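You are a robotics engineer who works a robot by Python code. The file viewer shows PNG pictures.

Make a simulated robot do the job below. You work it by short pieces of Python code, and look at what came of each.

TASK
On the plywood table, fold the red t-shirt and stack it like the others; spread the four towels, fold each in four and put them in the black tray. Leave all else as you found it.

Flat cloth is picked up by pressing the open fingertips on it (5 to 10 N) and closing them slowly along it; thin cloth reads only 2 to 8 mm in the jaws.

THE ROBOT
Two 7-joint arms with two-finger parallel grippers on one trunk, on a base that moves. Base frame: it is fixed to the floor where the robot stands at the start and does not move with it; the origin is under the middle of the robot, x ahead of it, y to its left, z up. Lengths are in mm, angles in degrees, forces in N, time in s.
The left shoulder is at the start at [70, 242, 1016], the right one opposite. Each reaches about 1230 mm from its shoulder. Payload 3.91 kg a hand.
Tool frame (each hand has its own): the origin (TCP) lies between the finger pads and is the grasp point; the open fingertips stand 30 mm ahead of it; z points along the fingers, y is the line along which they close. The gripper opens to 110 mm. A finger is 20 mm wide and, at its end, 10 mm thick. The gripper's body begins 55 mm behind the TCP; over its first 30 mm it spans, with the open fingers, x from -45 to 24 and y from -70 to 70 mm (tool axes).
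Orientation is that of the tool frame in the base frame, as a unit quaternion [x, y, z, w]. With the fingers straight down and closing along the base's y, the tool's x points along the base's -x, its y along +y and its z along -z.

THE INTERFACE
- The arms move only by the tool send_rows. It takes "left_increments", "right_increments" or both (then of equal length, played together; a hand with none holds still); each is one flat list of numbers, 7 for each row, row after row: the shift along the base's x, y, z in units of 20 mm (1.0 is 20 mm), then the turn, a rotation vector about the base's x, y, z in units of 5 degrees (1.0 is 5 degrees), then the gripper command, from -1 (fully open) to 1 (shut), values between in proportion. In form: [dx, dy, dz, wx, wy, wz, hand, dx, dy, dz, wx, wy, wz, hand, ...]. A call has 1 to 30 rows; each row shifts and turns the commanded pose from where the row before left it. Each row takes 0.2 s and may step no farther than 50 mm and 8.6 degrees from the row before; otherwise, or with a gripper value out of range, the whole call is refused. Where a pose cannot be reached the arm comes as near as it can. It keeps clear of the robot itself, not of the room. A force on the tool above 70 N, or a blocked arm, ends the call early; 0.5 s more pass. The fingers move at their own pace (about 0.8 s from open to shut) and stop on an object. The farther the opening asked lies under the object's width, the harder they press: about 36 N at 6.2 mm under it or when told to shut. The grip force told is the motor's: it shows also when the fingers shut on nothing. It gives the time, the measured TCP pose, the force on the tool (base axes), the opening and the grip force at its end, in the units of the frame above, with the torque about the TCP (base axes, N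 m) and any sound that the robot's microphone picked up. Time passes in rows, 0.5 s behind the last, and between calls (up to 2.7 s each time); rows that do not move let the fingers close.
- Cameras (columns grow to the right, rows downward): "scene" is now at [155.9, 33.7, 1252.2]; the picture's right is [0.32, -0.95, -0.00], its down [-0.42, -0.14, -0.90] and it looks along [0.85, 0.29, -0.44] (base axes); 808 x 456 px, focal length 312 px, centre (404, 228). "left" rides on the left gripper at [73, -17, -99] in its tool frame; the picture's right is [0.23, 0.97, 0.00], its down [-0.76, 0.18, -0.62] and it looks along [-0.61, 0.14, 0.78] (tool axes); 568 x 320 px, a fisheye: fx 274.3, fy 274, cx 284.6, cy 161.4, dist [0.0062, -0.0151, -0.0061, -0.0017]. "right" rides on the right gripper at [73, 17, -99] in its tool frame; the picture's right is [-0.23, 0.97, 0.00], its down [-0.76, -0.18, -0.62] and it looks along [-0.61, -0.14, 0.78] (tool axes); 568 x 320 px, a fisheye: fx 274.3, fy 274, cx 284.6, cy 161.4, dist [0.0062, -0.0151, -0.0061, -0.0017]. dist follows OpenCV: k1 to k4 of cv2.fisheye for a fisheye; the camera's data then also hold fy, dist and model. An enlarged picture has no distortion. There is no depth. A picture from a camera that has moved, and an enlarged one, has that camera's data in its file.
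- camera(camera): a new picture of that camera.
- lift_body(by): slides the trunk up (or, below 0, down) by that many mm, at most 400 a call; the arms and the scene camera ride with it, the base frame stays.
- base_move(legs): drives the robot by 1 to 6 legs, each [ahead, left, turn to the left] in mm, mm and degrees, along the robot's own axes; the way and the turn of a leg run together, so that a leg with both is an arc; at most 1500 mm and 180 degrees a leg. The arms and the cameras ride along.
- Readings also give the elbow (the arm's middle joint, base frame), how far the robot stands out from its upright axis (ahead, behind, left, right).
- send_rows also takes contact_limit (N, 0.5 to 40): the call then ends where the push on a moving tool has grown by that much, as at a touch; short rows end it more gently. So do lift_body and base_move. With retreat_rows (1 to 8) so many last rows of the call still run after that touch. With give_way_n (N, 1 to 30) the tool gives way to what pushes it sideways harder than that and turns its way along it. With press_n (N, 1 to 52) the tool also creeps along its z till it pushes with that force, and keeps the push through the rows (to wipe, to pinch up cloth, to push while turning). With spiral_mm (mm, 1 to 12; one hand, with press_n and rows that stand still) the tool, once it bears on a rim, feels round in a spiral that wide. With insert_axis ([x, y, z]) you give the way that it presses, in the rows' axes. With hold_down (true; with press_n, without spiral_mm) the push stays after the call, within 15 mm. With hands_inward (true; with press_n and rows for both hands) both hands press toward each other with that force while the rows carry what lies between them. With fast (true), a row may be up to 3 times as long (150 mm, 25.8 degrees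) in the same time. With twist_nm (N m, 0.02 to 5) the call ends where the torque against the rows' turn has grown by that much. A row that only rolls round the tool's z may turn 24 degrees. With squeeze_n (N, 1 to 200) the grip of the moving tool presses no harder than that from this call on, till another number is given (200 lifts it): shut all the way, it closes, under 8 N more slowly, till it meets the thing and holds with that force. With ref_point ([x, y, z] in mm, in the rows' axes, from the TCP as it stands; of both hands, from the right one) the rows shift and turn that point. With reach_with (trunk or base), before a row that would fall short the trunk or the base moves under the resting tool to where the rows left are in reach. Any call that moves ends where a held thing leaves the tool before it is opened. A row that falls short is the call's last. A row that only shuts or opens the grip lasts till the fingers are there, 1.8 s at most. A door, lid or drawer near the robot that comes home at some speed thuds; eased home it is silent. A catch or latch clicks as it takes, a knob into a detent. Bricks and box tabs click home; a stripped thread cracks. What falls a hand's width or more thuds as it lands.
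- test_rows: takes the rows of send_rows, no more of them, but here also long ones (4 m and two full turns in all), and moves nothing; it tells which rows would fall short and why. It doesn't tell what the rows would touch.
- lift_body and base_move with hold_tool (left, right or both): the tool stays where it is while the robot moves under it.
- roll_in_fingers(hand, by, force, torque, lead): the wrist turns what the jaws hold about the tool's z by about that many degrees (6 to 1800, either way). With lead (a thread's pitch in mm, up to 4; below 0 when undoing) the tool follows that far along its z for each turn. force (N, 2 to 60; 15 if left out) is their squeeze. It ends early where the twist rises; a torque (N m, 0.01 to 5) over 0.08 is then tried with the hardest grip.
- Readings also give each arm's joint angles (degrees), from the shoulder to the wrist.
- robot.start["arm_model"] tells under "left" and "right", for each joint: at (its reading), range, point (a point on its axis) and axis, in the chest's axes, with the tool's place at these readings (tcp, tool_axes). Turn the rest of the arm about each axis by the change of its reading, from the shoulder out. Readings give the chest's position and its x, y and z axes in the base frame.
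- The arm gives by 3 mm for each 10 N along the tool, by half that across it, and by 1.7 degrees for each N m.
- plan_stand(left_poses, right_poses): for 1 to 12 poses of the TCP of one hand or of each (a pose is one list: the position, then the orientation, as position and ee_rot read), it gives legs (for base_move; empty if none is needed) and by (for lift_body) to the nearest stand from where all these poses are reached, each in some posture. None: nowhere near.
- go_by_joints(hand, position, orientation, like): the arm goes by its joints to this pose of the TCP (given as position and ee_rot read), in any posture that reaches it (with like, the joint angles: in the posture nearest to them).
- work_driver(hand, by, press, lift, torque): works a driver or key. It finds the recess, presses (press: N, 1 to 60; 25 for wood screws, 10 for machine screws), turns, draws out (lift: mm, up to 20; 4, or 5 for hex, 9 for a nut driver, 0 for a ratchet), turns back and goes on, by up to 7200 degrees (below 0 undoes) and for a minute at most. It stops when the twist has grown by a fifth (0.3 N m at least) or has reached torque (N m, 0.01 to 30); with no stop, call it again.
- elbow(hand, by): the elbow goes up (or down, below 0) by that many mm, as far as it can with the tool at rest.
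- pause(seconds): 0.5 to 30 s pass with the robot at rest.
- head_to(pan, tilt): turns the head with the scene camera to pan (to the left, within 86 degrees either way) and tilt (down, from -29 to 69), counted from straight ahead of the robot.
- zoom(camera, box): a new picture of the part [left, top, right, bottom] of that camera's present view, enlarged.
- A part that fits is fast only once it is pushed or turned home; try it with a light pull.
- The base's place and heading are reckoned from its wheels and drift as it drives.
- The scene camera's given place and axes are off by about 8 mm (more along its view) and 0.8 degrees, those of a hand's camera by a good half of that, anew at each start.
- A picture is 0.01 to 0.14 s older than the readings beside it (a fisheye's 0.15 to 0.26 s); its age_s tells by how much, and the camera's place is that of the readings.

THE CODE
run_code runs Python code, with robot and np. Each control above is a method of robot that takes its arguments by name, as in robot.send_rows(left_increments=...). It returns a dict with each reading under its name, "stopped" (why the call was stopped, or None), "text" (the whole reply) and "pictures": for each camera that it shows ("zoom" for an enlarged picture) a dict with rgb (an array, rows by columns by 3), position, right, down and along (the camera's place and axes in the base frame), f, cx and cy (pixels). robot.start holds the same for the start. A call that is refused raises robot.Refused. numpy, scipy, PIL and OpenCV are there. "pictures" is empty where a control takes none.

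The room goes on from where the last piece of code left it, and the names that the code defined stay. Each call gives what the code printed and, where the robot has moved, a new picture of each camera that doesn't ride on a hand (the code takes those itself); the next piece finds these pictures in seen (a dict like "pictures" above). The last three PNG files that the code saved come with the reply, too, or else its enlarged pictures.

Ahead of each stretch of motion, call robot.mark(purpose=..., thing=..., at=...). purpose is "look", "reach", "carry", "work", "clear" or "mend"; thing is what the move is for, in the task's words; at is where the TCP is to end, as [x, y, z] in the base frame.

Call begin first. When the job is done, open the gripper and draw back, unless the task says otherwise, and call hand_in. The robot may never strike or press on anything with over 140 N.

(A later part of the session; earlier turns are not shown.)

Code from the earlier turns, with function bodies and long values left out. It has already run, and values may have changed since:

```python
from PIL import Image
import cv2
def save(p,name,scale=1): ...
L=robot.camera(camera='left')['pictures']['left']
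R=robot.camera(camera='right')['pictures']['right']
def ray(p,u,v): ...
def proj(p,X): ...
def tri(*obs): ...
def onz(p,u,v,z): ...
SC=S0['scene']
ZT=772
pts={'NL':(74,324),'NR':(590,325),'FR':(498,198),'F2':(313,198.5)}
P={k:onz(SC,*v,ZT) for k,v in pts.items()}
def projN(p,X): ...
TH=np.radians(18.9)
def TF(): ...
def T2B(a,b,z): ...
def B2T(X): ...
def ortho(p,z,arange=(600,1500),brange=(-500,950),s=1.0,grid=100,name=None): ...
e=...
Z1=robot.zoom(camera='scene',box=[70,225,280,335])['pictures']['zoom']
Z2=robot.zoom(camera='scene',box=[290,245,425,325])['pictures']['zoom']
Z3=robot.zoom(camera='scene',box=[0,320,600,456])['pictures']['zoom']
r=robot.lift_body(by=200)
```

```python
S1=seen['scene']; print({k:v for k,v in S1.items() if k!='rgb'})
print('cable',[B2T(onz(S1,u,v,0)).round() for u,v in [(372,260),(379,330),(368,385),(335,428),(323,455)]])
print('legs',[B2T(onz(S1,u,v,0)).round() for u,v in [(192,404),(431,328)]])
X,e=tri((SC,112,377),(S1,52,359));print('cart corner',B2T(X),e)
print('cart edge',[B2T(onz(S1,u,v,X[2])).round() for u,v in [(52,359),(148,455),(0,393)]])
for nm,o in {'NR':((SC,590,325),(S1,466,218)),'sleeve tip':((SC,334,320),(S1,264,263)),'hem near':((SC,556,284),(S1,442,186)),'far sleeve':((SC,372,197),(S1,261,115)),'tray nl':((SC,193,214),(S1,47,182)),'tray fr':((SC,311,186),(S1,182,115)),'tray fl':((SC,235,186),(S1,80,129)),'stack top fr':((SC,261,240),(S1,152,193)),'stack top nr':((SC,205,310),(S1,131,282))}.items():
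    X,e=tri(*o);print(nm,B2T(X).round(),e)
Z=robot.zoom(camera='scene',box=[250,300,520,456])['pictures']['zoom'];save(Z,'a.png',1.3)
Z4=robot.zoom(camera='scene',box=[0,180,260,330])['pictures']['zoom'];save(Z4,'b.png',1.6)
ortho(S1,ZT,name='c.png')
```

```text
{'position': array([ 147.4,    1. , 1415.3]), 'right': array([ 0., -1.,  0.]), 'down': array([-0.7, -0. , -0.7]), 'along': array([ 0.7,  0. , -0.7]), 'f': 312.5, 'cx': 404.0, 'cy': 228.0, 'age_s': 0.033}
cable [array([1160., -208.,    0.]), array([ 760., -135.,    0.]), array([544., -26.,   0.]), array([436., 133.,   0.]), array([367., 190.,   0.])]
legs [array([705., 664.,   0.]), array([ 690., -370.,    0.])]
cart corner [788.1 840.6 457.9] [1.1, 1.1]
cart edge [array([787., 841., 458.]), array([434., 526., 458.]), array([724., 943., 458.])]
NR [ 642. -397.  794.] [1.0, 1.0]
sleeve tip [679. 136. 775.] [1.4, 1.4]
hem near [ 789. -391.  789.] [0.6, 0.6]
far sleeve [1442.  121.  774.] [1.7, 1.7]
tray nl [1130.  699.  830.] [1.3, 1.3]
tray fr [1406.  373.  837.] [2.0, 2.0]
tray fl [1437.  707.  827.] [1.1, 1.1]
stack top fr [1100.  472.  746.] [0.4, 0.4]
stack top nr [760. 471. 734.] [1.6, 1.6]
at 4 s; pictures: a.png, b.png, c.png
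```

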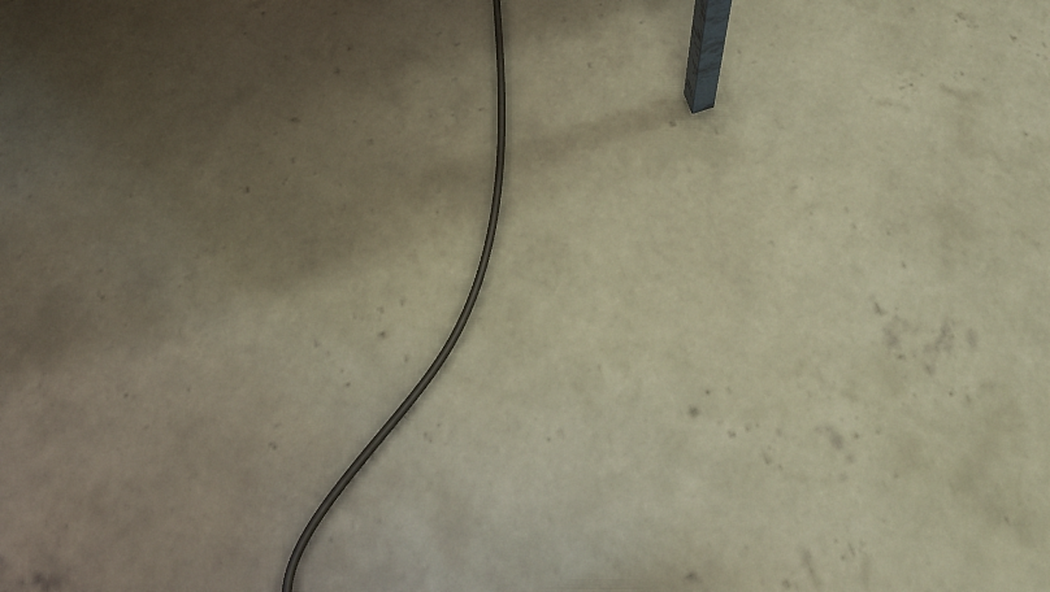

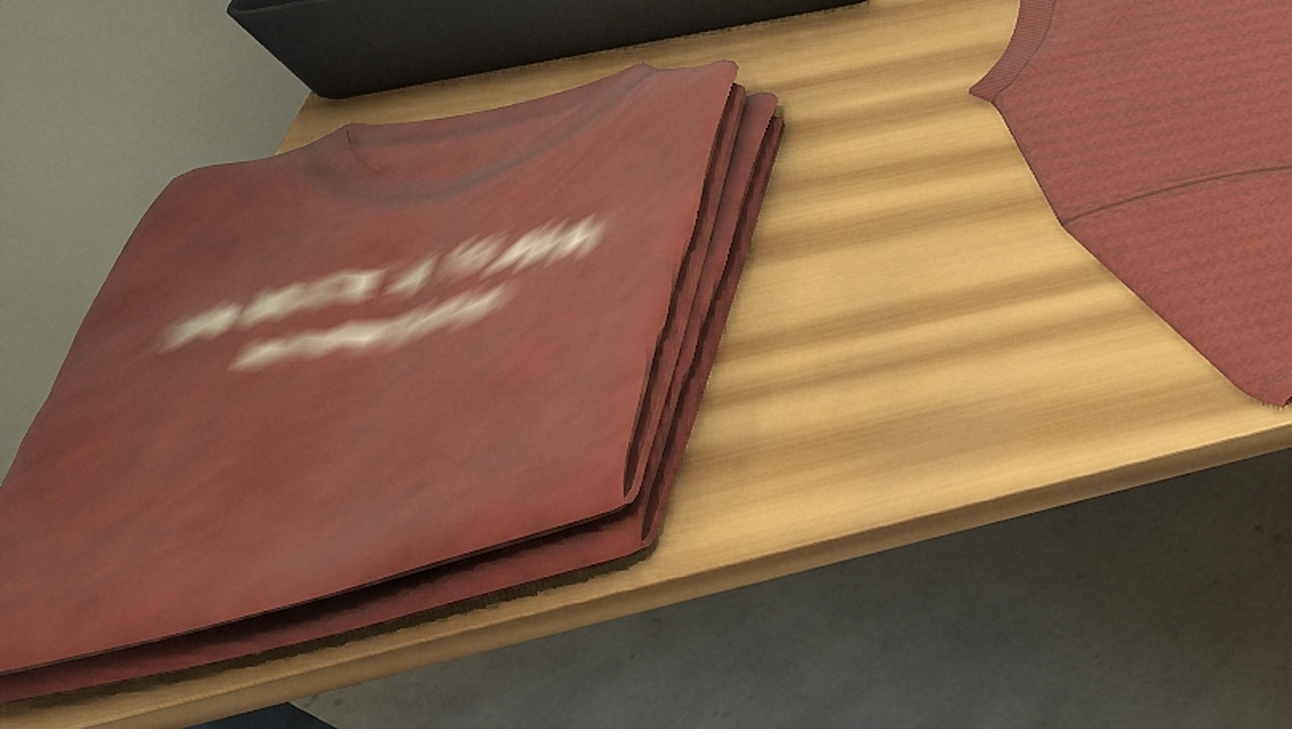

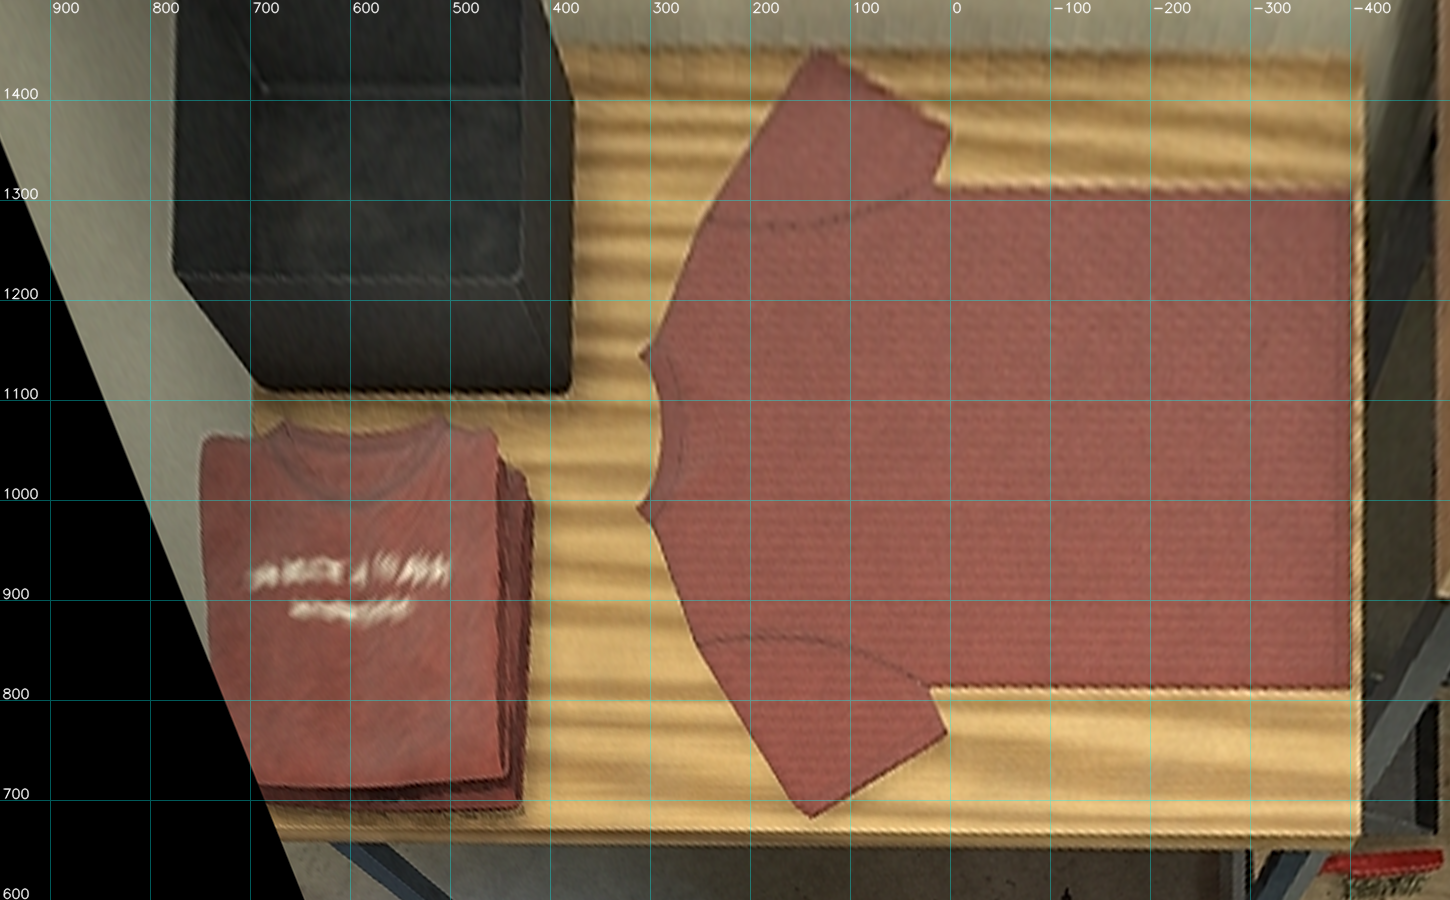

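```python
robot.mark(purpose='look',thing='floor beside the plywood table')
r=robot.head_to(pan=55,tilt=66)
```

```text
at 6 s; pictures: scene
```

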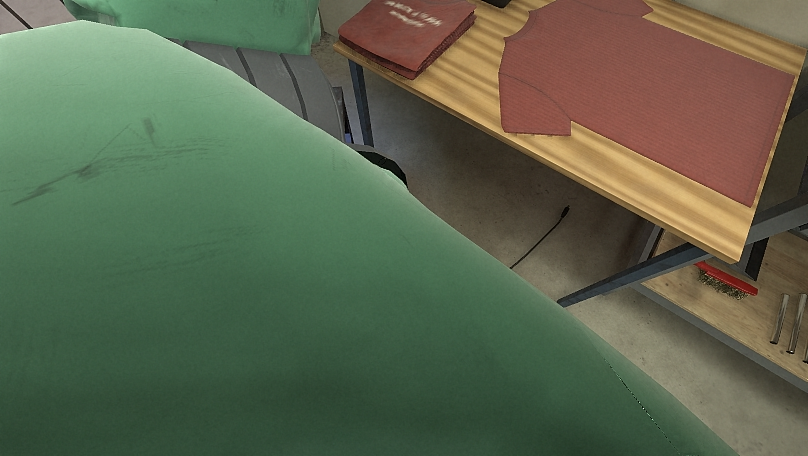

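```python
from scipy.spatial.transform import Rotation as Rot, Slerp
from scipy.optimize import least_squares
AM=robot.start['arm_model']
def fk(h,q):
    m=AM[h];Rm=np.eye(3);t=np.zeros(3);pts=[]
    for i in range(7):
        p=np.array(m['point'][i]);ax=np.array(m['axis'][i]);ax=ax/np.linalg.norm(ax)
        pts.append(Rm@p+t)
        Ri=Rot.from_rotvec(ax*np.radians(q[i]-m['at'][i])).as_matrix()
        t=Rm@(p-Ri@p)+t;Rm=Rm@Ri
    return Rm@np.array(m['tcp'])+t,Rm@np.array(m['tool_axes']).T,np.array(pts)
def ori(tilt=0,yaw=0,roll=0):
    # table-frame tool rotation. tilt: fingers lean toward heading `yaw` (0=+a); roll about tool z; roll=0: camera on the far/top side
    R0=np.array([[1,0,0],[0,-1,0],[0,0,-1.]])
    return Rot.from_euler('z',yaw,degrees=True).as_matrix()@Rot.from_euler('y',-tilt,degrees=True).as_matrix()@R0@Rot.from_euler('z',roll,degrees=True).as_matrix()
def ik(h,pos,Rt,stand,q0,w=0.02):
    # pos,Rt in table frame; stand=(a,b,chest z,heading rel. table)
    Rs=Rot.from_euler('z',stand[3],degrees=True).as_matrix();c=np.array(stand[:3],float)+Rs@np.array([15,3,0])
    p=Rs.T@(np.array(pos)-c);Rd=Rs.T@Rt;rg=np.array(AM[h]['range'])
    q0=np.clip(np.array(q0,float),rg[:,0]+1,rg[:,1]-1)
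    def f(q):
        x,Rm,_=fk(h,q);return np.r_[x-p,Rot.from_matrix(Rm@Rd.T).as_rotvec()*300,w*(q-q0)]
    s=least_squares(f,q0,bounds=(rg[:,0],rg[:,1]))
    pts=fk(h,s.x)[2]@Rs.T+c
    return s.x,np.linalg.norm(s.fun[:6]),pts
for h in ('left','right'):
    for q in ([0]*7,[60,40,0,60,0,40,0],[60,60,-60,60,0,40,0],[90,60,-90,60,0,60,0]):
        x,Rm,pts=fk(h,q);print(h,q,'tcp',x.round(),'elb',pts[3].round(),'wr',pts[5].round(),'x',Rm[:,0].round(2),'z',Rm[:,2].round(2))
```

```text
left [0, 0, 0, 0, 0, 0, 0] tcp [   72.   243. -1229.] elb [ 103.  242. -539.] wr [   70.   242. -1039.] x [-1. -0. -0.] z [ 0.  0. -1.]
left [60, 40, 0, 60, 0, 40, 0] tcp [903. 749. 258.] elb [ 441.  590. -170.] wr [833. 770.  83.] x [ 0.7  0.6 -0.2] z [ 0.4 -0.1  0.9]
left [60, 60, -60, 60, 0, 40, 0] tcp [ 979.  650. -152.] elb [ 331.  694. -129.] wr [ 825.  759. -172.] x [ 0.6  0.8 -0.2] z [ 0.8 -0.6  0.1]
left [90, 60, -90, 60, 0, 60, 0] tcp [959. 564.   9.] elb [364. 692.   4.] wr [864. 729.   8.] x [0.9 0.5 0. ] z [ 0.5 -0.9  0. ]
right [0, 0, 0, 0, 0, 0, 0] tcp [   72.  -243. -1229.] elb [ 103. -243. -539.] wr [   70.  -242. -1039.] x [-1.  0. -0.] z [ 0.  0. -1.]
right [60, 40, 0, 60, 0, 40, 0] tcp [ 903. -751.  258.] elb [ 441. -591. -171.] wr [ 832. -772.   82.] x [ 0.7 -0.6 -0.2] z [0.4 0.1 0.9]
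right [60, 60, -60, 60, 0, 40, 0] tcp [ 979. -651. -152.] elb [ 331. -695. -130.] wr [ 825. -760. -173.] x [ 0.6 -0.8 -0.2] z [0.8 0.6 0.1]
right [90, 60, -90, 60, 0, 60, 0] tcp [ 959. -566.    8.] elb [ 364. -693.    3.] wr [ 864. -730.    7.] x [ 0.9 -0.5  0. ] z [0.5 0.9 0. ]
at 6 s; pictures: none, as the robot has not moved
```

```python
stand=(300,0,1215,0)
def cands(h,pos,Rt,stand,seeds=None):
    out=[]
    for q3 in (-90,):
      for q5,q6 in ((-90,60),(90,-60),(90,60),(-90,-60)):
        for q7 in (-90,90):
            q,e,pts=ik(h,pos,Rt,stand,[70,45,q3,70,q5,q6,q7],w=np.array([.02,.02,.3,.02,.001,.001,.001]))
            if e<2 and not any(np.abs(q-o[0]).max()<25 for o in out): out.append((q,pts))
    return out
poses={'L near sleeve':('left',(728,118,800),0),'L near end':('left',(1120,118,800),0),'L far sleeve':('left',(1395,105,800),30),'L far end':('left',(990,105,800),55),
'R near hem':('right',(822,-345,800),0),'R near end':('right',(1020,-345,800),0),'R far hem':('right',(1292,-345,800),30),'R far end':('right',(1100,-345,800),55),
'L towel':('left',(1260,100,1150),135),'R towel':('right',(1260,-120,1150),135)}
for k,(h,p,t) in poses.items():
    for roll in (0,180):
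        print(k,roll,[(c[0].round().astype(int).tolist(),c[1][3].round().astype(int).tolist()) for c in cands(h,p,ori(t,0,roll),stand)])
```

```text
L near sleeve 0 [([57, 47, -90, 139, -123, 91, 91], [708, 618, 1004]), ([57, 47, -90, 139, 57, -91, -89], [708, 618, 1004])]
L near sleeve 180 [([57, 47, -90, 139, -123, 91, -89], [708, 618, 1004]), ([57, 47, -90, 139, 57, -91, 91], [708, 618, 1004])]
L near end 0 [([73, 34, -90, 90, -104, 81, 58], [827, 514, 1079]), ([73, 34, -90, 90, 76, -81, -122], [827, 514, 1079])]
L near end 180 [([73, 34, -90, 90, -104, 81, -122], [827, 514, 1079]), ([73, 34, -90, 90, 76, -81, 58], [827, 514, 1079])]
L far sleeve 0 [([74, 17, -90, 52, -120, 55, 45], [887, 364, 1077]), ([74, 17, -90, 52, 60, -55, -135], [887, 364, 1077])]
L far sleeve 180 [([74, 17, -90, 52, -120, 55, -135], [887, 364, 1077]), ([74, 17, -90, 52, 60, -55, 45], [887, 364, 1077])]
L far end 0 [([56, 43, -90, 122, 1, -79, -90], [726, 588, 983])]
L far end 180 [([56, 43, -90, 122, 1, -79, 90], [726, 588, 983])]
R near hem 0 [([63, 73, -90, 130, -113, 76, 60], [553, -745, 1126]), ([63, 73, -90, 130, 67, -76, -120], [553, -745, 1126])]
R near hem 180 [([63, 73, -90, 130, -113, 76, -120], [553, -745, 1126]), ([63, 73, -90, 130, 67, -76, 60], [553, -745, 1126])]
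R near end 0 [([70, 59, -90, 105, -104, 77, 48], [672, -683, 1112]), ([70, 59, -90, 105, 76, -77, -132], [672, -683, 1112])]
R near end 180 [([70, 59, -90, 105, -104, 77, -132], [672, -683, 1112]), ([70, 59, -90, 105, 76, -77, 48], [672, -683, 1112])]
R far hem 0 [([72, 43, -90, 76, -120, 52, 43], [777, -585, 1093]), ([72, 43, -90, 76, 60, -52, -137], [777, -585, 1093])]
R far hem 180 [([72, 43, -90, 76, -120, 52, -137], [777, -585, 1093]), ([72, 43, -90, 76, 60, -52, 43], [777, -585, 1093])]
R far end 0 [([61, 62, -90, 111, 9, -49, -96], [632, -698, 1078])]
R far end 180 [([61, 62, -90, 111, 9, -49, 84], [632, -698, 1078])]
L towel 0 [([75, 32, -90, 90, -64, -75, -61], [838, 502, 1093]), ([75, 32, -90, 90, 116, 75, 119], [838, 502, 1093]), ([31, -16, 2, 90, -24, 14, -172], [678, 97, 791])]
L towel 180 [([75, 32, -90, 90, -64, -75, 119], [838, 502, 1093]), ([75, 32, -90, 90, 116, 75, -61], [838, 502, 1093])]
R towel 0 [([75, 34, -90, 91, -64, -74, -60], [828, -515, 1095]), ([75, 34, -90, 91, 116, 74, 120], [828, -515, 1095]), ([31, -13, 1, 91, -21, 13, -172], [681, -116, 785])]
R towel 180 [([75, 34, -90, 91, -64, -74, 120], [828, -515, 1095]), ([75, 34, -90, 91, 116, 74, -60], [828, -515, 1095])]
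at 6 s; pictures: none, as the robot has not moved
```

```python
robot.mark(purpose='reach',thing='red t-shirt',at=[880,720,1636])
r=robot.head_to(pan=0,tilt=41)
r=robot.base_move(legs=[[266,25,18.8]])
print(r['text'])
```

```text
clock: 10.8
left_position: [885.9, 710.8, 1638.3]
left_ee_rot: [-0.159, 0.987, -0.001, 0.0]
left_ft_force: [0.0, 0.0, 0.3]
left_moment: [0.0, 0.01, 0.0]
left_opening: 110.0
left_gripper_force: 0.0
left_joint angles: [149.8, 28.3, -138.5, 53.1, 136.4, -111.5, 11.2]
left_elbow: [427.0, 625.0, 1624.0]
right_position: [894.9, 79.6, 1635.5]
right_ee_rot: [-0.16, 0.987, -0.001, 0.0]
right_ft_force: [0.1, 0.2, 0.2]
right_moment: [-0.03, 0.02, 0.0]
right_opening: 110.0
right_gripper_force: 0.1
right_joint angles: [160.2, 32.1, -122.8, 86.0, -35.8, 106.7, -135.4]
right_elbow: [652.0, -333.0, 1656.0]
trunk travel left (down, up): [-661.0, 279.0]
robot x, y, heading: [255.8, 65.6, 18.2]
stands out: [860.0, 270.0, 570.0, 600.0]
chest position: [263.6, 68.2, 1215.6]
chest axes: [[0.9489, 0.3156, -0.0071], [-0.3156, 0.9489, -0.0003], [0.0066, 0.0025, 1.0]]
head pan, tilt: [0.1, 41.0]
at 11 s; pictures: scene
```

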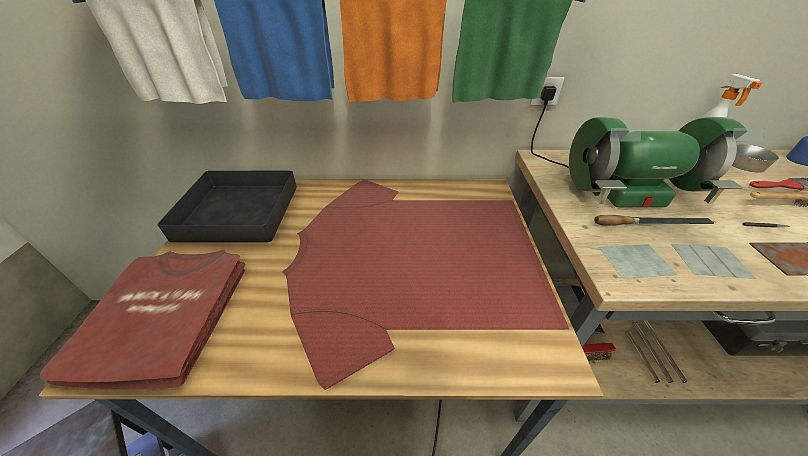

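```python
np.set_printoptions(suppress=True,precision=2,linewidth=150)
S2=seen['scene']; print({k:v for k,v in S2.items() if k!='rgb'})
L2=robot.camera(camera='left')['pictures']['left'];R2=robot.camera(camera='right')['pictures']['right']
save({'rgb':np.vstack([L2['rgb'],R2['rgb']])},'c.png',2)
ZS2=robot.zoom(camera='scene',box=[230,170,630,400])['pictures']['zoom']
ortho(ZS2,ZT,arange=(620,1500),brange=(-500,400),s=1.3,name='a.png')
ZT2=robot.zoom(camera='scene',box=[90,0,350,146])['pictures']['zoom'];ZT3=robot.zoom(camera='scene',box=[320,0,580,146])['pictures']['zoom']
save({'rgb':np.vstack([ZT2['rgb'],ZT3['rgb']])},'b.png',1.3)
print('cable',[B2T(onz(S2,u,v,0)).round() for u,v in [(440,402),(434,454)]])
```

```text
{'position': array([ 399.9,  113.9, 1426.3]), 'right': array([ 0.32, -0.95,  0.  ]), 'down': array([-0.63, -0.21, -0.75]), 'along': array([ 0.71,  0.24, -0.66]), 'f': 312.5, 'cx': 404.0, 'cy': 228.0, 'age_s': 0.027}
cable [array([ 918., -178.,    0.]), array([ 736., -138.,    0.])]
at 11 s; pictures: c.png, a.png, b.png
```

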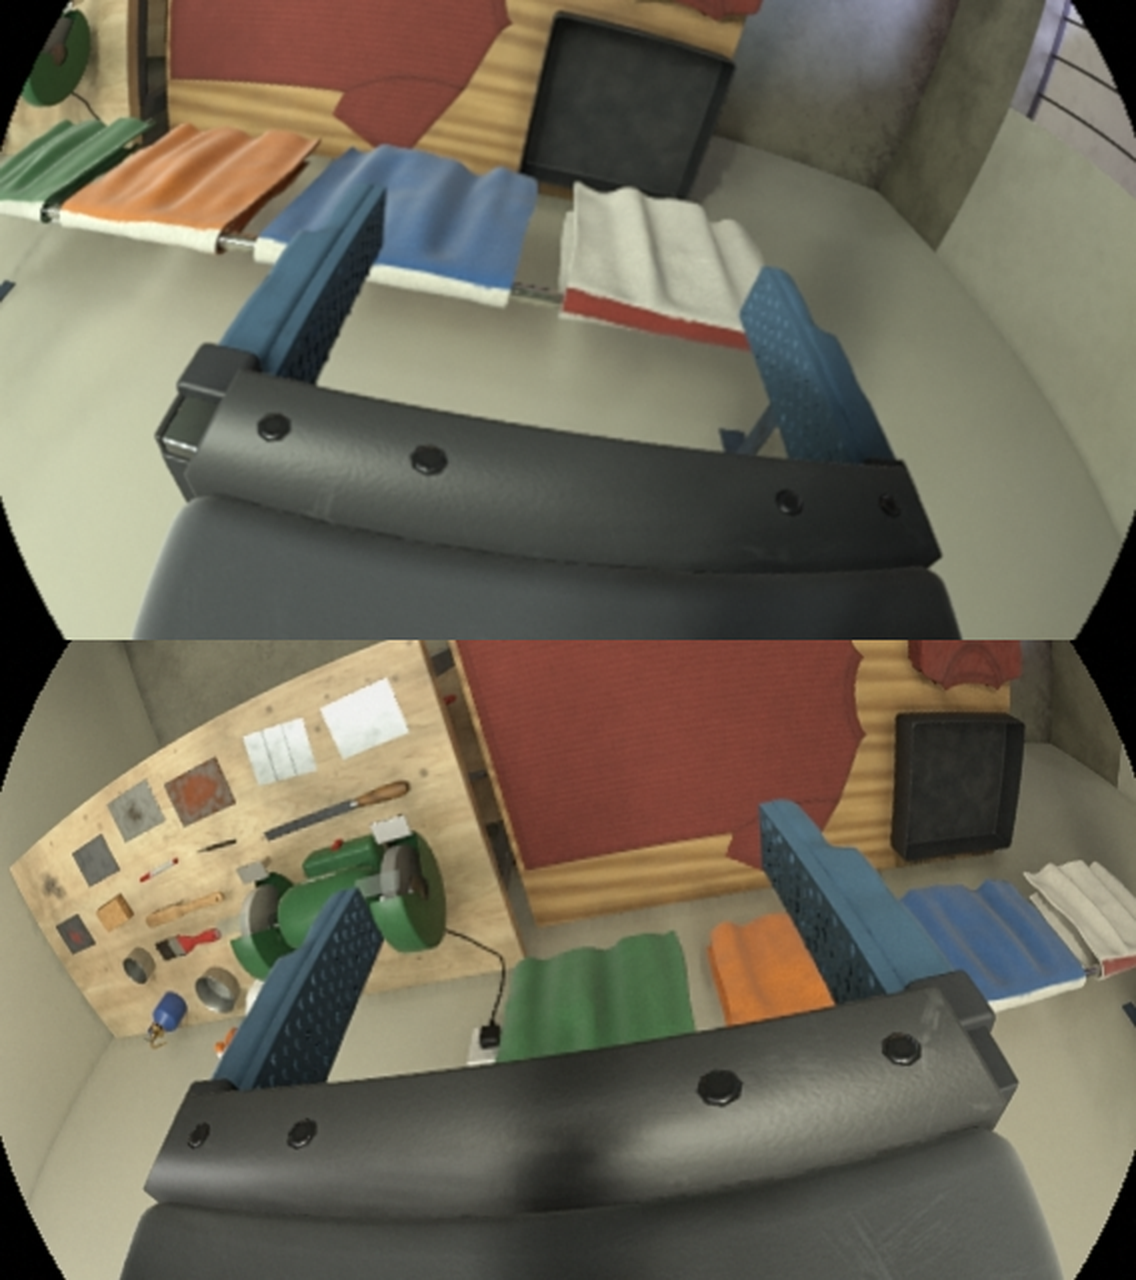

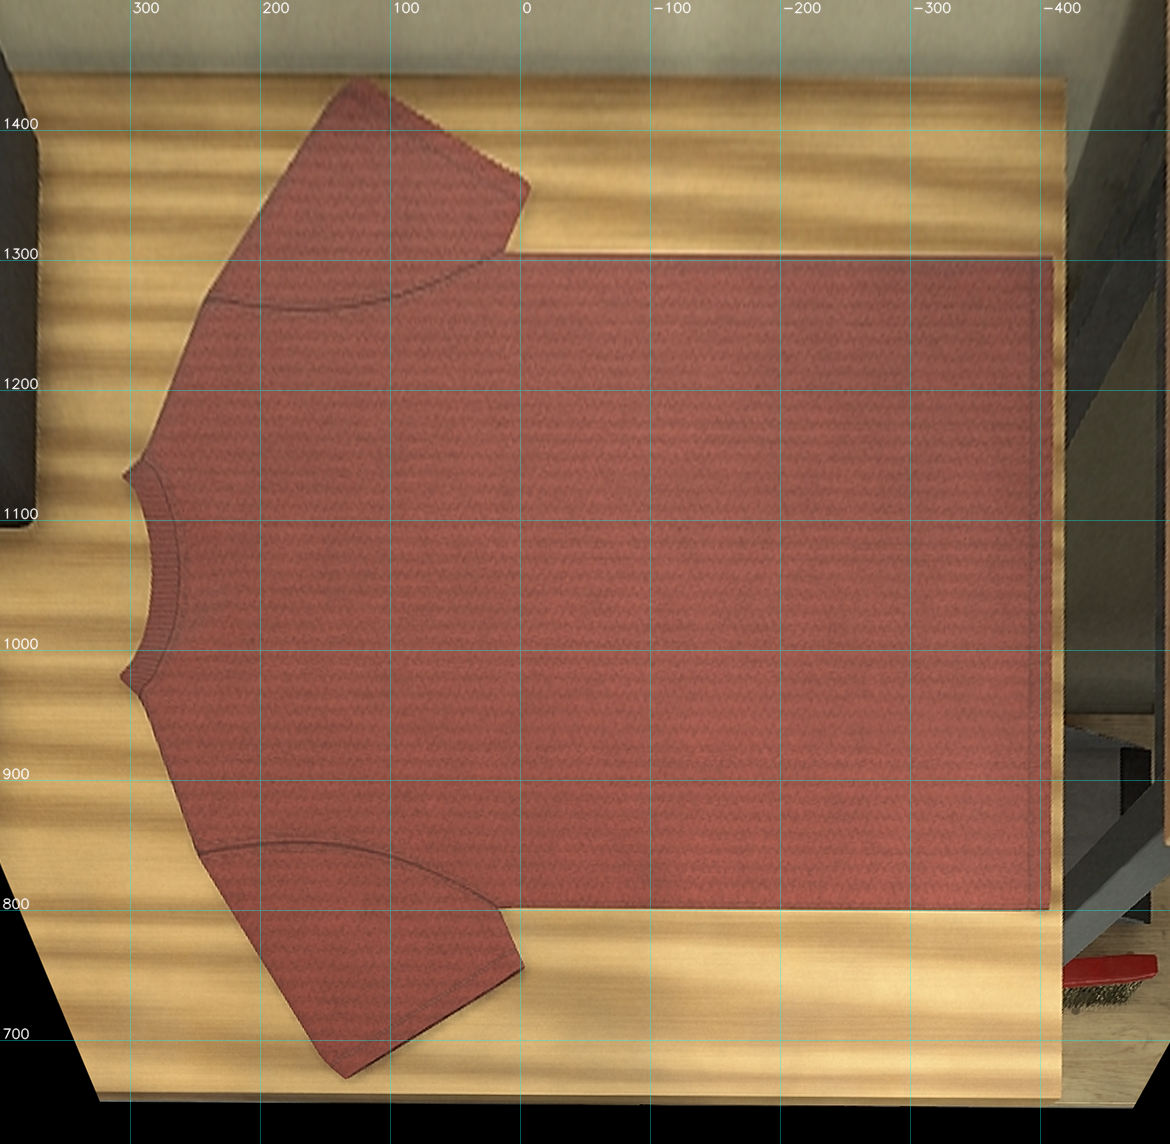

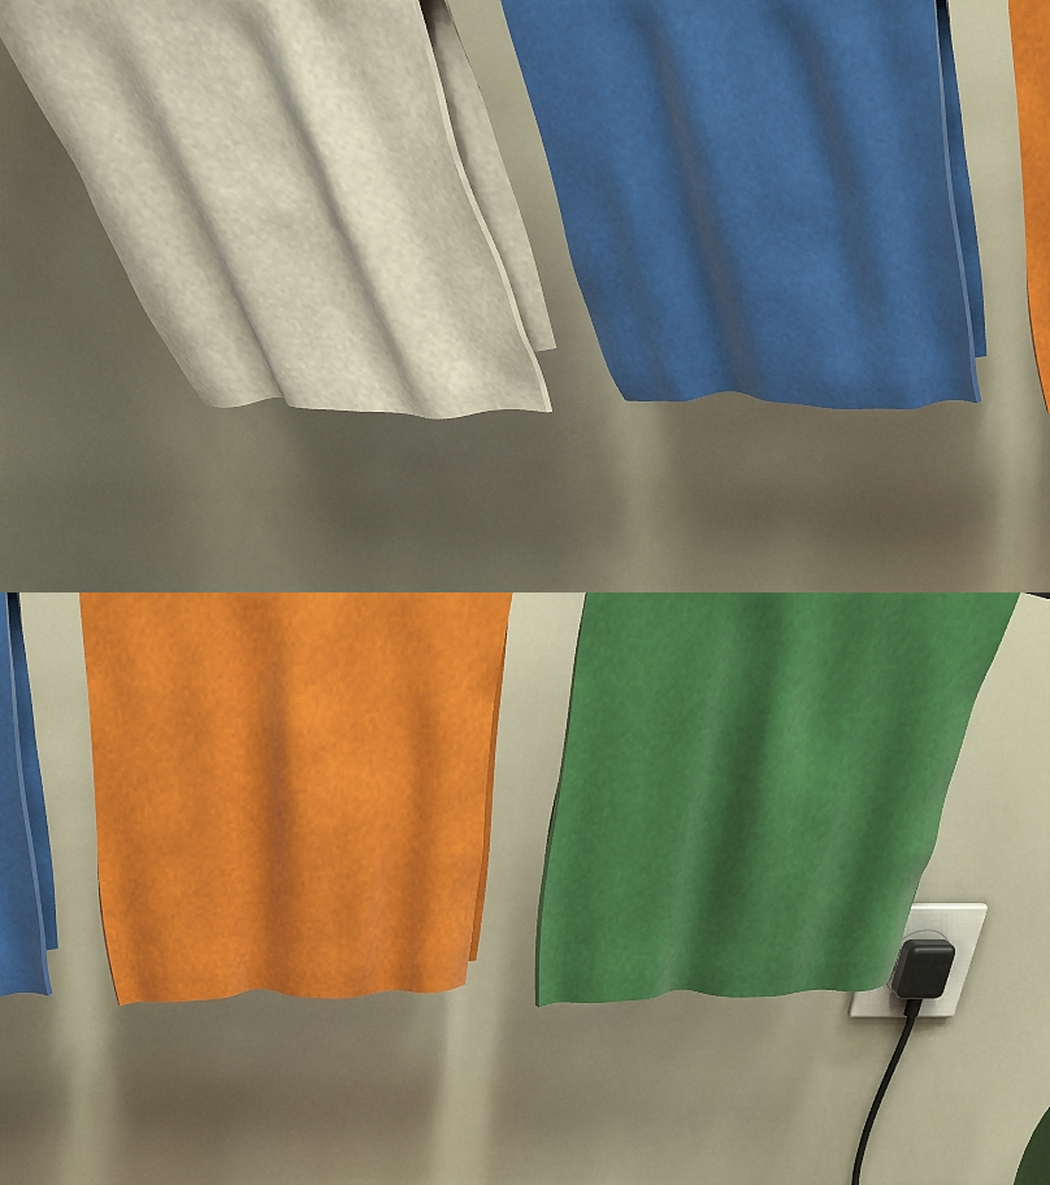

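```python
def t3(nm,*o):
    X,e=tri(*o);print(nm,B2T(X).round(),e);return B2T(X)
h=lambda u,v:(u/2,v/2); g=lambda u,v:(u/2,(v-640)/2)
t3('white br',(S2,226.5,102),(L2,*h(574,186)),(R2,*g(1024,873)))
t3('white back br',(S2,227.5,86),(L2,*h(567,213)),(R2,*g(1030,897)))
t3('white bl',(S2,141,100),(R2,*g(1102,862)))
t3('blue bl',(S2,244.5,99),(L2,*h(538,178)),(R2,*g(1005,880)))
t3('blue br',(S2,332.5,99.5),(L2,*h(353,150)),(R2,*g(908,886)))
t3('orange bl',(S2,349.5,102),(L2,*h(320,140)))
t3('orange br',(S2,435,97),(L2,*h(177,126)),(R2,*g(716,924)))
t3('green bl',(S2,453,102),(L2,*h(152,119)),(R2,*g(677,932)))
t3('green br',(S2,539,96),(L2,*h(64,121)),(R2,*g(517,965)))
t3('rail w-b',(L2,*h(535,292)),(R2,*g(1092,969)),(SC,264,37.5))
t3('rail b-o',(L2,*h(238,243)),(SC,354.5,37.5))
t3('plug',(S2,548,93),(R2,*g(489,1036)))
t3('bench far corner',(S2,517,150),(R2,*g(524,957)))
t3('table far corner',(S2,507,180),(R2,*g(537,922)))
t3('hem far',(S2,514,200),(R2,*g(525,868)),(L2,*h(170,78)))
t3('tray top nl',(S2,158,224),(L2,*h(735,63)),(R2,*g(1023,717)))
t3('tray top nr',(S2,268,225),(L2,*h(556,14)),(R2,*g(897,714)))
t3('tray top fr',(S2,294,171),(L2,*h(521,170)),(R2,*g(899,862)))
t3('tray top fl',(S2,206,171),(R2,*g(1010,850)))
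print('bench near corner',B2T(onz(S2,597,305,860)),B2T(onz(S2,597,305,875)))
t3('bench near',(S2,597,305),(L,83,25),(R,321,106))
```

```text
white br [1256.  438. 1133.] [3.5, 4.9, 2.7]
white back br [1279.  433. 1166.] [2.8, 3.1, 2.2]
white bl [1259.  668. 1137.] [3.9, 3.9]
blue bl [1257.  390. 1138.] [1.1, 1.1, 1.8]
blue br [1241.  170. 1148.] [14.7, 12.6, 18.9]
orange bl [1254.  116. 1130.] [0.8, 0.8]
orange br [1245. -104. 1143.] [4.4, 3.6, 4.6]
green bl [1244. -156. 1134.] [1.4, 1.5, 2.2]
green br [1248. -378. 1140.] [6.3, 8.3, 4.2]
rail w-b [1262.  404. 1359.] [4.4, 4.8, 4.2]
rail b-o [1265.  129. 1356.] [4.0, 4.0]
plug [1417. -482. 1098.] [5.5, 5.5]
bench far corner [1408. -429.  909.] [6.4, 6.4]
table far corner [1415. -417.  783.] [0.6, 0.6]
hem far [1291. -408.  778.] [3.4, 3.9, 3.2]
tray top nl [1092.  670.  848.] [1.2, 7.1, 6.9]
tray top nr [1093.  362.  828.] [11.6, 8.7, 18.1]
tray top fr [1386.  362.  839.] [3.0, 9.3, 8.8]
tray top fl [1418.  698.  825.] [0.3, 0.3]
bench near corner [ 805.07 -437.88  860.  ] [ 794.69 -426.83  875.  ]
bench near [ 802. -435.  861.] [2.4, 1.5, 3.7]
at 11 s; pictures: none, as the robot has not moved
```

```python
from scipy.interpolate import PchipInterpolator, CubicSpline
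ST={'r':r}
def RTB(): return Rot.from_euler('z',TH).as_matrix()
def pose(h,r=None):
    r=r or ST['r'];return B2T(r[h+'_position']),RTB().T@Rot.from_quat(r[h+'_ee_rot']).as_matrix()
def quatB(Rt): return Rot.from_matrix(RTB()@Rt).as_quat().tolist()
def tipof(p,Rt): return np.array(p)+30*Rt[:,2]
def tcpof(tip,Rt): return np.array(tip,float)-30*Rt[:,2]
def aboutb(deg): return Rot.from_euler('y',-deg,degrees=True).as_matrix()   # + : fingers swing toward +a
def abouta(deg): return Rot.from_euler('x',deg,degrees=True).as_matrix()    # + : fingers swing toward +b
def aboutz(deg): return Rot.from_euler('z',deg,degrees=True).as_matrix()
GR={'left':110.,'right':110.}
def show(r=None):
    r=r or ST['r']
    print('t',r['clock'],'stopped:',r['stopped'])
    for h in ('left','right'):
        p,Rm=pose(h,r);print(h,'tip',tipof(p,Rm).round(1),'z',Rm[:,2].round(2),'F',(RTB().T@np.array(r[h+'_ft_force'])).round(1),'open',r[h+'_opening'],'gf',r[h+'_gripper_force'],'q',np.round(r[h+'_joint angles']).astype(int).tolist(),'elb',B2T(r[h+'_elbow']).round())
    extra=[l for l in r['text'].split('\n') if not l.startswith(('left_','right_','clock','trunk travel','robot x','stands out','chest','head pan'))]
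    if extra: print(extra)
def sample(h,keys,start=None):
    # keys: list of (row index, fingertip position, rotation, opening); smooth through them
    p,Rm=start or pose(h)
    ks=[(0,tipof(p,Rm),Rm,GR[h])]
    for k in keys:
        k=list(k)+[None]*(4-len(k))
        ks.append((k[0],ks[-1][1] if k[1] is None else np.array(k[1],float),ks[-1][2] if k[2] is None else k[2],ks[-1][3] if k[3] is None else k[3]))
    t=np.array([k[0] for k in ks],float);T=np.arange(0,t[-1]+1)
    P=PchipInterpolator(t,np.array([k[1] for k in ks]))(T) if len(ks)>2 else np.array([np.interp(T,t,[k[1][i] for k in ks]) for i in range(3)]).T
    Rs=Slerp(t,Rot.from_matrix(np.array([k[2] for k in ks])))(T).as_matrix()
    G=np.interp(T,t,[k[3] for k in ks])
    return np.array([tcpof(P[i],Rs[i]) for i in range(len(T))]),Rs,G
def torows(P,Rs,G):
    M=RTB();rows=[]
    for i in range(1,len(P)):
        d=M@(P[i]-P[i-1]);w=M@np.degrees(Rot.from_matrix(Rs[i]@Rs[i-1].T).as_rotvec())
        rows.append(np.r_[d/20,w/5,np.clip(1-G[i]/55,-1,1)])
    return np.array(rows)
def build(left=None,right=None):
    out={}
    for h,k in (('left',left),('right',right)):
        if k is not None: out[h]=torows(*sample(h,k))
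    n=max(len(v) for v in out.values())
    for h,v in out.items():
        if len(v)<n: out[h]=np.vstack([v,np.tile(np.r_[np.zeros(6),v[-1,6]],(n-len(v),1))])
    return out
def chk(rows):
    for h,v in rows.items(): print(h,len(v),'rows, max step',round(np.linalg.norm(v[:,:3],axis=1).max()*20,1),'max turn',round(np.linalg.norm(v[:,3:6],axis=1).max()*5,1))
def test(left=None,right=None):
    rows=build(left,right);chk(rows)
    print(robot.test_rows(**{h+'_increments':v[:30].ravel().tolist() for h,v in rows.items()})['text'])
def go(left=None,right=None,quiet=False,**kw):
    rows=build(left,right)
    for h,v in rows.items():
        assert np.linalg.norm(v[:,:3],axis=1).max()*20<=50 and np.linalg.norm(v[:,3:6],axis=1).max()*5<=8.6,(h,chk(rows))
    n=len(next(iter(rows.values())))
    for i in range(0,n,30):
        r=robot.send_rows(**{h+'_increments':v[i:i+30].ravel().tolist() for h,v in rows.items()},**kw);ST['r']=r
        for h,v in rows.items(): GR[h]=55*(1-v[min(i+29,n-1),6])
        if r['stopped']: break
    if not quiet: show()
    return r
def mark(purpose,thing,tip): robot.mark(purpose=purpose,thing=thing,at=[float(x) for x in T2B(*tip).round()])
def cam(c): return robot.camera(camera=c)['pictures'][c]
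def zoom(c,box): return robot.zoom(camera=c,box=[int(x) for x in box])['pictures']['zoom']
def hands(name='h.png',s=2):
    L=cam('left');R=cam('right');save({'rgb':np.vstack([L['rgb'],R['rgb']])},name,s);return L,R
def curstand():
    r=ST['r'];x,y,hd=r['robot x, y, heading'];p=B2T([x,y,0]);return (p[0]-6,p[1]-3,r['chest position'][2],hd-np.degrees(TH))
stand=curstand();print(stand)
RL=ori(0,90);RR=ori(22,-90)
for h,tip,Rt in (('left',(712,130,900),RL),('left',(712,130,775),RL),('left',(1100,130,785),aboutb(-35)@RL),('right',(835,-375,920),RR),('right',(835,-385,775),RR),('right',(975,-385,785),aboutb(-35)@RR)):
    q,e,pts=ik(h,tcpof(tip,Rt),Rt,stand,[65,55,-90,110,60,-80,0],w=np.array([.02,.02,.3,.02,.001,.001,.001]));print(h,tip,q.round(),round(e,1),pts[3].round())
```

```text
(np.float64(257.2576174218847), np.float64(-23.79487603599965), 1215.6, np.float64(-0.6999999999999993))
left (712, 130, 900) [ 75.  54. -90. 144.  76. -90.   1.] 0.0 [ 682.  630. 1130.]
left (712, 130, 775) [ 59.  53. -90. 138.  60. -87.  -4.] 0.0 [ 649.  625. 1036.]
left (1100, 130, 785) [  74.   25.  -90.   62.  102. -105.  -50.] 0.0 [ 826.  409. 1079.]
right (835, -375, 920) [  79.   63.  -90.  129.   71. -106.  -25.] 0.0 [ 600. -733. 1166.]
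right (835, -385, 775) [ 64.  61. -90. 124.  58. -98. -26.] 0.0 [ 590. -724. 1092.]
right (975, -385, 785) [  72.   43.  -92.   87.   85. -115.  -52.] 0.1 [ 725. -615. 1089.]
at 11 s; pictures: none, as the robot has not moved
```

```python
W=np.array([.02,.02,.3,.02,.001,.001,.001])
def fkT(h,q,stand):
    Rs=aboutz(stand[3]);c=np.array(stand[:3],float)+Rs@np.array([15,3,0]);x,Rm,pts=fk(h,q);return Rs@x+c,Rs@Rm,pts@Rs.T+c
tg={'left':((715,130,860),RL),'right':((835,-350,900),RR)};QT={}
for h,(tip,Rt) in tg.items():
    q,e,pts=ik(h,tcpof(tip,Rt),Rt,stand,[80,55,-100,110,60,-80,0],w=W);QT[h]=q;print(h,q.round(),e)
    q0=np.array(ST['r'][h+'_joint angles'])
    for s in np.linspace(0,1,11):
        x,Rm,pts=fkT(h,q0+(q-q0)*s,stand);print('  ',tipof(x,Rm).round(),'wrist',pts[5].round(),'elb',pts[3].round())
```

```text
left [  79.   53. -100.  142.   71.  -84.    1.] 0.00175070842412781
   [1056.  382. 1621.] wrist [1053.  382. 1841.] elb [ 606.  451. 1627.]
   [1094.  362. 1495.] wrist [1114.  342. 1713.] elb [ 648.  470. 1584.]
   [1107.  339. 1373.] wrist [1144.  301. 1586.] elb [ 682.  489. 1537.]
   [1100.  314. 1259.] wrist [1145.  260. 1467.] elb [ 709.  507. 1487.]
   [1075.  288. 1156.] wrist [1121.  223. 1361.] elb [ 729.  525. 1435.]
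   [1035.  261. 1067.] wrist [1077.  189. 1270.] elb [ 740.  543. 1382.]
   [984. 233. 992.] wrist [1018.  162. 1198.] elb [ 744.  560. 1329.]
   [924. 205. 934.] wrist [ 949.  142. 1144.] elb [ 740.  577. 1279.]
   [858. 178. 893.] wrist [ 873.  130. 1107.] elb [ 730.  594. 1230.]
   [788. 153. 868.] wrist [ 794.  126. 1086.] elb [ 713.  610. 1186.]
   [715. 130. 860.] wrist [ 715.  130. 1080.] elb [ 690.  626. 1146.]
right [  86.   60. -100.  129.   72. -102.  -20.] 0.0013024252657259032
   [ 858. -218. 1615.] wrist [ 855. -218. 1835.] elb [ 504. -528. 1658.]
   [ 904. -136. 1548.] wrist [ 907. -222. 1751.] elb [ 553. -551. 1620.]
   [ 938.  -68. 1511.] wrist [ 945. -225. 1664.] elb [ 594. -572. 1577.]
   [ 980.  -28. 1490.] wrist [ 968. -229. 1578.] elb [ 628. -593. 1529.]
   [1035.  -24. 1460.] wrist [ 979. -234. 1493.] elb [ 653. -614. 1479.]
   [1092.  -51. 1400.] wrist [ 977. -238. 1413.] elb [ 670. -633. 1426.]
   [1129. -101. 1302.] wrist [ 965. -243. 1337.] elb [ 677. -652. 1373.]
   [1125. -164. 1177.] wrist [ 943. -249. 1267.] elb [ 677. -669. 1322.]
   [1067. -229. 1050.] wrist [ 913. -255. 1205.] elb [ 668. -686. 1273.]
   [ 963. -292.  950.] wrist [ 877. -261. 1150.] elb [ 652. -702. 1229.]
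   [ 835. -350.  900.] wrist [ 835. -268. 1104.] elb [ 630. -716. 1189.]
at 11 s; pictures: none, as the robot has not moved
```

```python
def gbj(h,tip,Rt,like):
    r=robot.go_by_joints(hand=h,position=T2B(*tcpof(tip,Rt)).tolist(),orientation=quatB(Rt),like=[float(x) for x in like]);ST['r']=r;return r
mark('reach','red t-shirt, near sleeve',tcpof(*tg['left']))
gbj('left',*tg['left'],QT['left'])
mark('reach','red t-shirt, near hem corner',tcpof(*tg['right']))
try:
    gbj('right',*tg['right'],QT['right'])
except robot.Refused as e: print('refused',e)
show()
L3,R3=hands()
```

```text
t 23.8 stopped: None
left tip [715.2 129.1 860.2] z [ 0.  0. -1.] F [-0.3 -0.1  0.2] open 110.0 gf 0.1 q [77, 53, -97, 143, 71, -86, 2] elb [ 685.  627. 1134.]
right tip [ 835.8 -349.5  899.9] z [ 0.   -0.37 -0.93] F [-0.2  0.4  0.3] open 110.0 gf 0.1 q [85, 60, -98, 130, 72, -103, -20] elb [ 625. -718. 1183.]
at 24 s; pictures: scene, h.png
```

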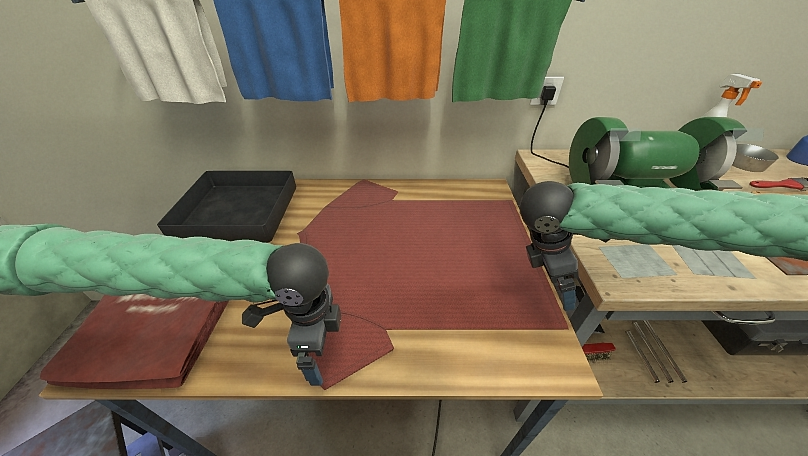

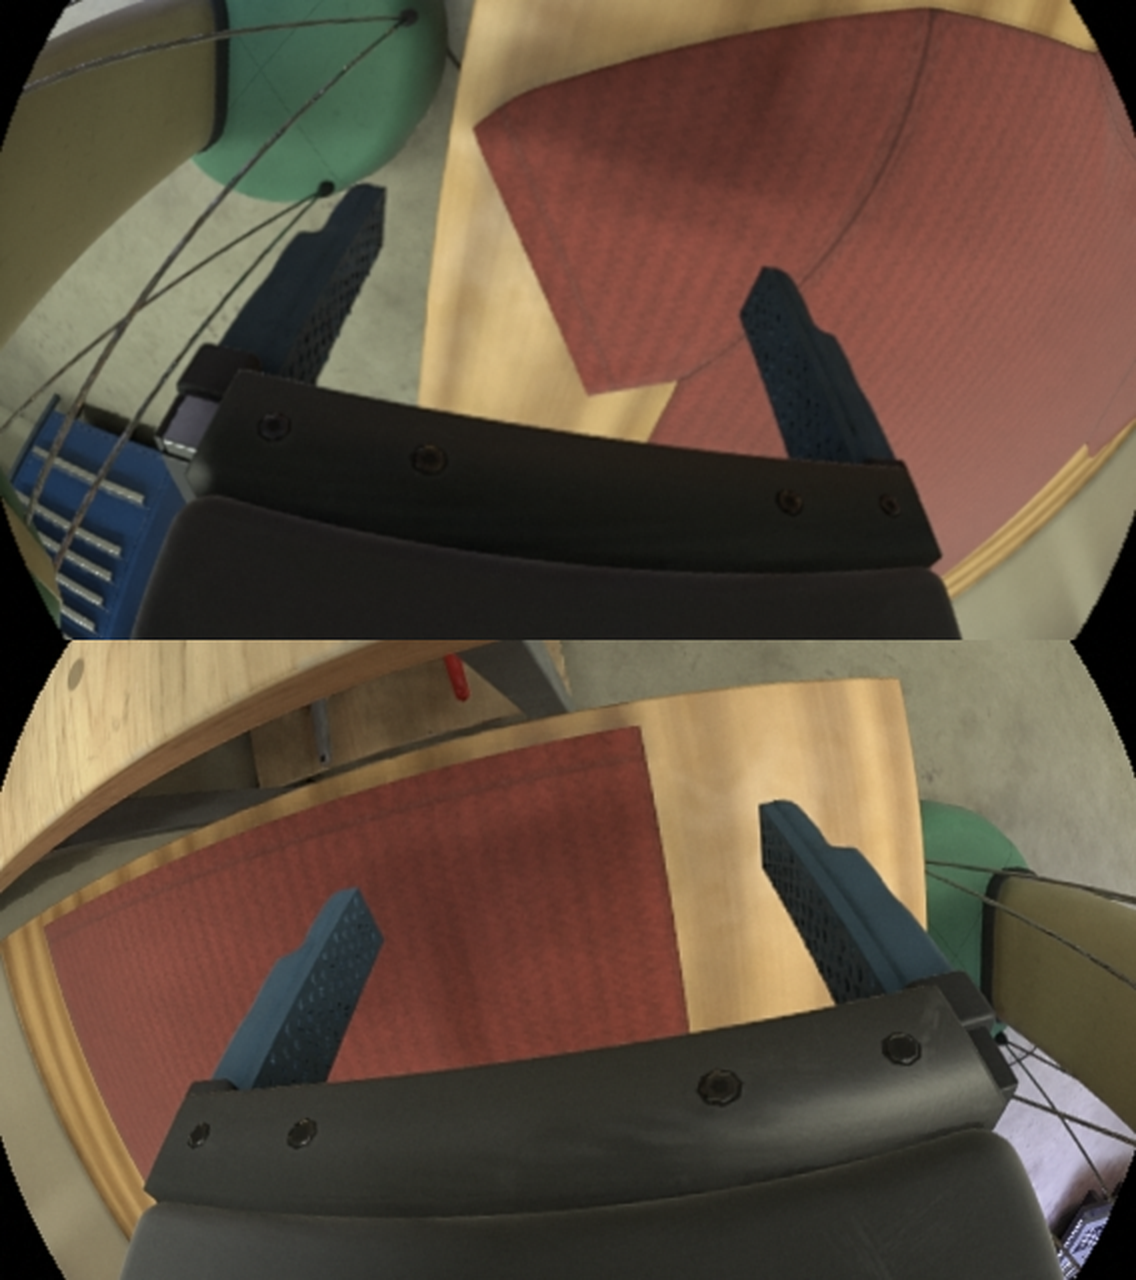

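```python
h=lambda u,v:(u/2-0.25,v/2-0.25); g=lambda u,v:(u/2-0.25,(v-640)/2-0.25)
def zp(Z,a,b,z=ZT): return (Z,*proj(Z,T2B(a,b,z)))
t3('sleeve tip',(L3,*h(474,128)),zp(ZS2,671,134))
t3('underarm',(L3,*h(589,395)),zp(ZS2,756,-3))
t3('armpit',(L3,*h(678,380)),zp(ZS2,802,16))
t3('shoulder',(L3,*h(933,9)),zp(ZS2,843,247))
t3('hem near',(R3,*g(640,727)),zp(ZS2,801,-407))
t3('hem far',(R3,*g(45,928)),zp(ZS2,1303,-410))
t3('table corner',(R3,*g(899,679)),zp(ZS2,656,-416))
for z in (770,775,780):
    print(z,'tip',B2T(onz(L3,*h(474,128),z)),'armpit',B2T(onz(L3,*h(678,380),z)),'hem',B2T(onz(R3,*g(640,727),z)),'corner',B2T(onz(R3,*g(899,679),z)))
print('bench edge',[B2T(onz(R3,*g(u,v),z)).round() for u,v in [(420,640),(200,735)] for z in (860,875)],B2T(R3['position']))
```

```text
sleeve tip [673. 131. 775.] [4.0, 4.0]
underarm [755.  -4. 779.] [2.5, 2.5]
armpit [801.  16. 777.] [1.8, 1.8]
shoulder [823. 234. 807.] [2.3, 2.3]
hem near [ 799. -404.  775.] [1.1, 1.1]
hem far [1296. -408.  781.] [3.3, 3.3]
table corner [ 655. -414.  775.] [0.3, 0.3]
770 tip [675.43 126.33 770.  ] armpit [806.6   8.7 770. ] hem [ 799.75 -403.72  770.  ] corner [ 651.72 -414.34  770.  ]
775 tip [675.96 128.16 775.  ] armpit [804.11  13.14 775.  ] hem [ 800.07 -403.09  775.  ] corner [ 654.77 -413.48  775.  ]
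780 tip [676.44 129.89 780.  ] armpit [801.62  17.59 780.  ] hem [ 800.39 -402.46  780.  ] corner [ 657.78 -412.72  780.  ]
bench edge [array([ 873., -443.,  860.]), array([ 869., -437.,  875.]), array([ 980., -445.,  860.]), array([ 967., -439.,  875.])] [ 818.05 -369.08 1047.4 ]
at 24 s; pictures: none, as the robot has not moved
```

```python
mark('reach','red t-shirt, near sleeve and hem corner',(716,130,805))
go(left=[(3,(716,130,815),RL,56),(6,(716,130,786),RL,56)],right=[(3,(835,-382,825),RR,56),(6,(835,-389,790),RR,56)],quiet=True)
go(left=[(6,None)],right=[(6,None)],press_n=7)
L3,R3=hands()
```

```text
t 27.5 stopped: None
left tip [715.7 130.8 782.3] z [-0.   -0.01 -1.  ] F [ 0.5 -0.3  7.3] open 55.6 gf 0.0 q [72, 52, -102, 139, 62, -81, 0] elb [ 676.  624. 1095.]
right tip [ 834.7 -391.3  785.7] z [ 0.   -0.37 -0.93] F [-0.7  1.5  6.9] open 55.9 gf 0.0 q [76, 62, -102, 125, 61, -94, -23] elb [ 598. -729. 1141.]
["left joints allow a turn about the tool's z of: [190.0, -180.0]", "right joints allow a turn about the tool's z of: [200.0, -150.0]"]
at 28 s; pictures: scene, h.png
```

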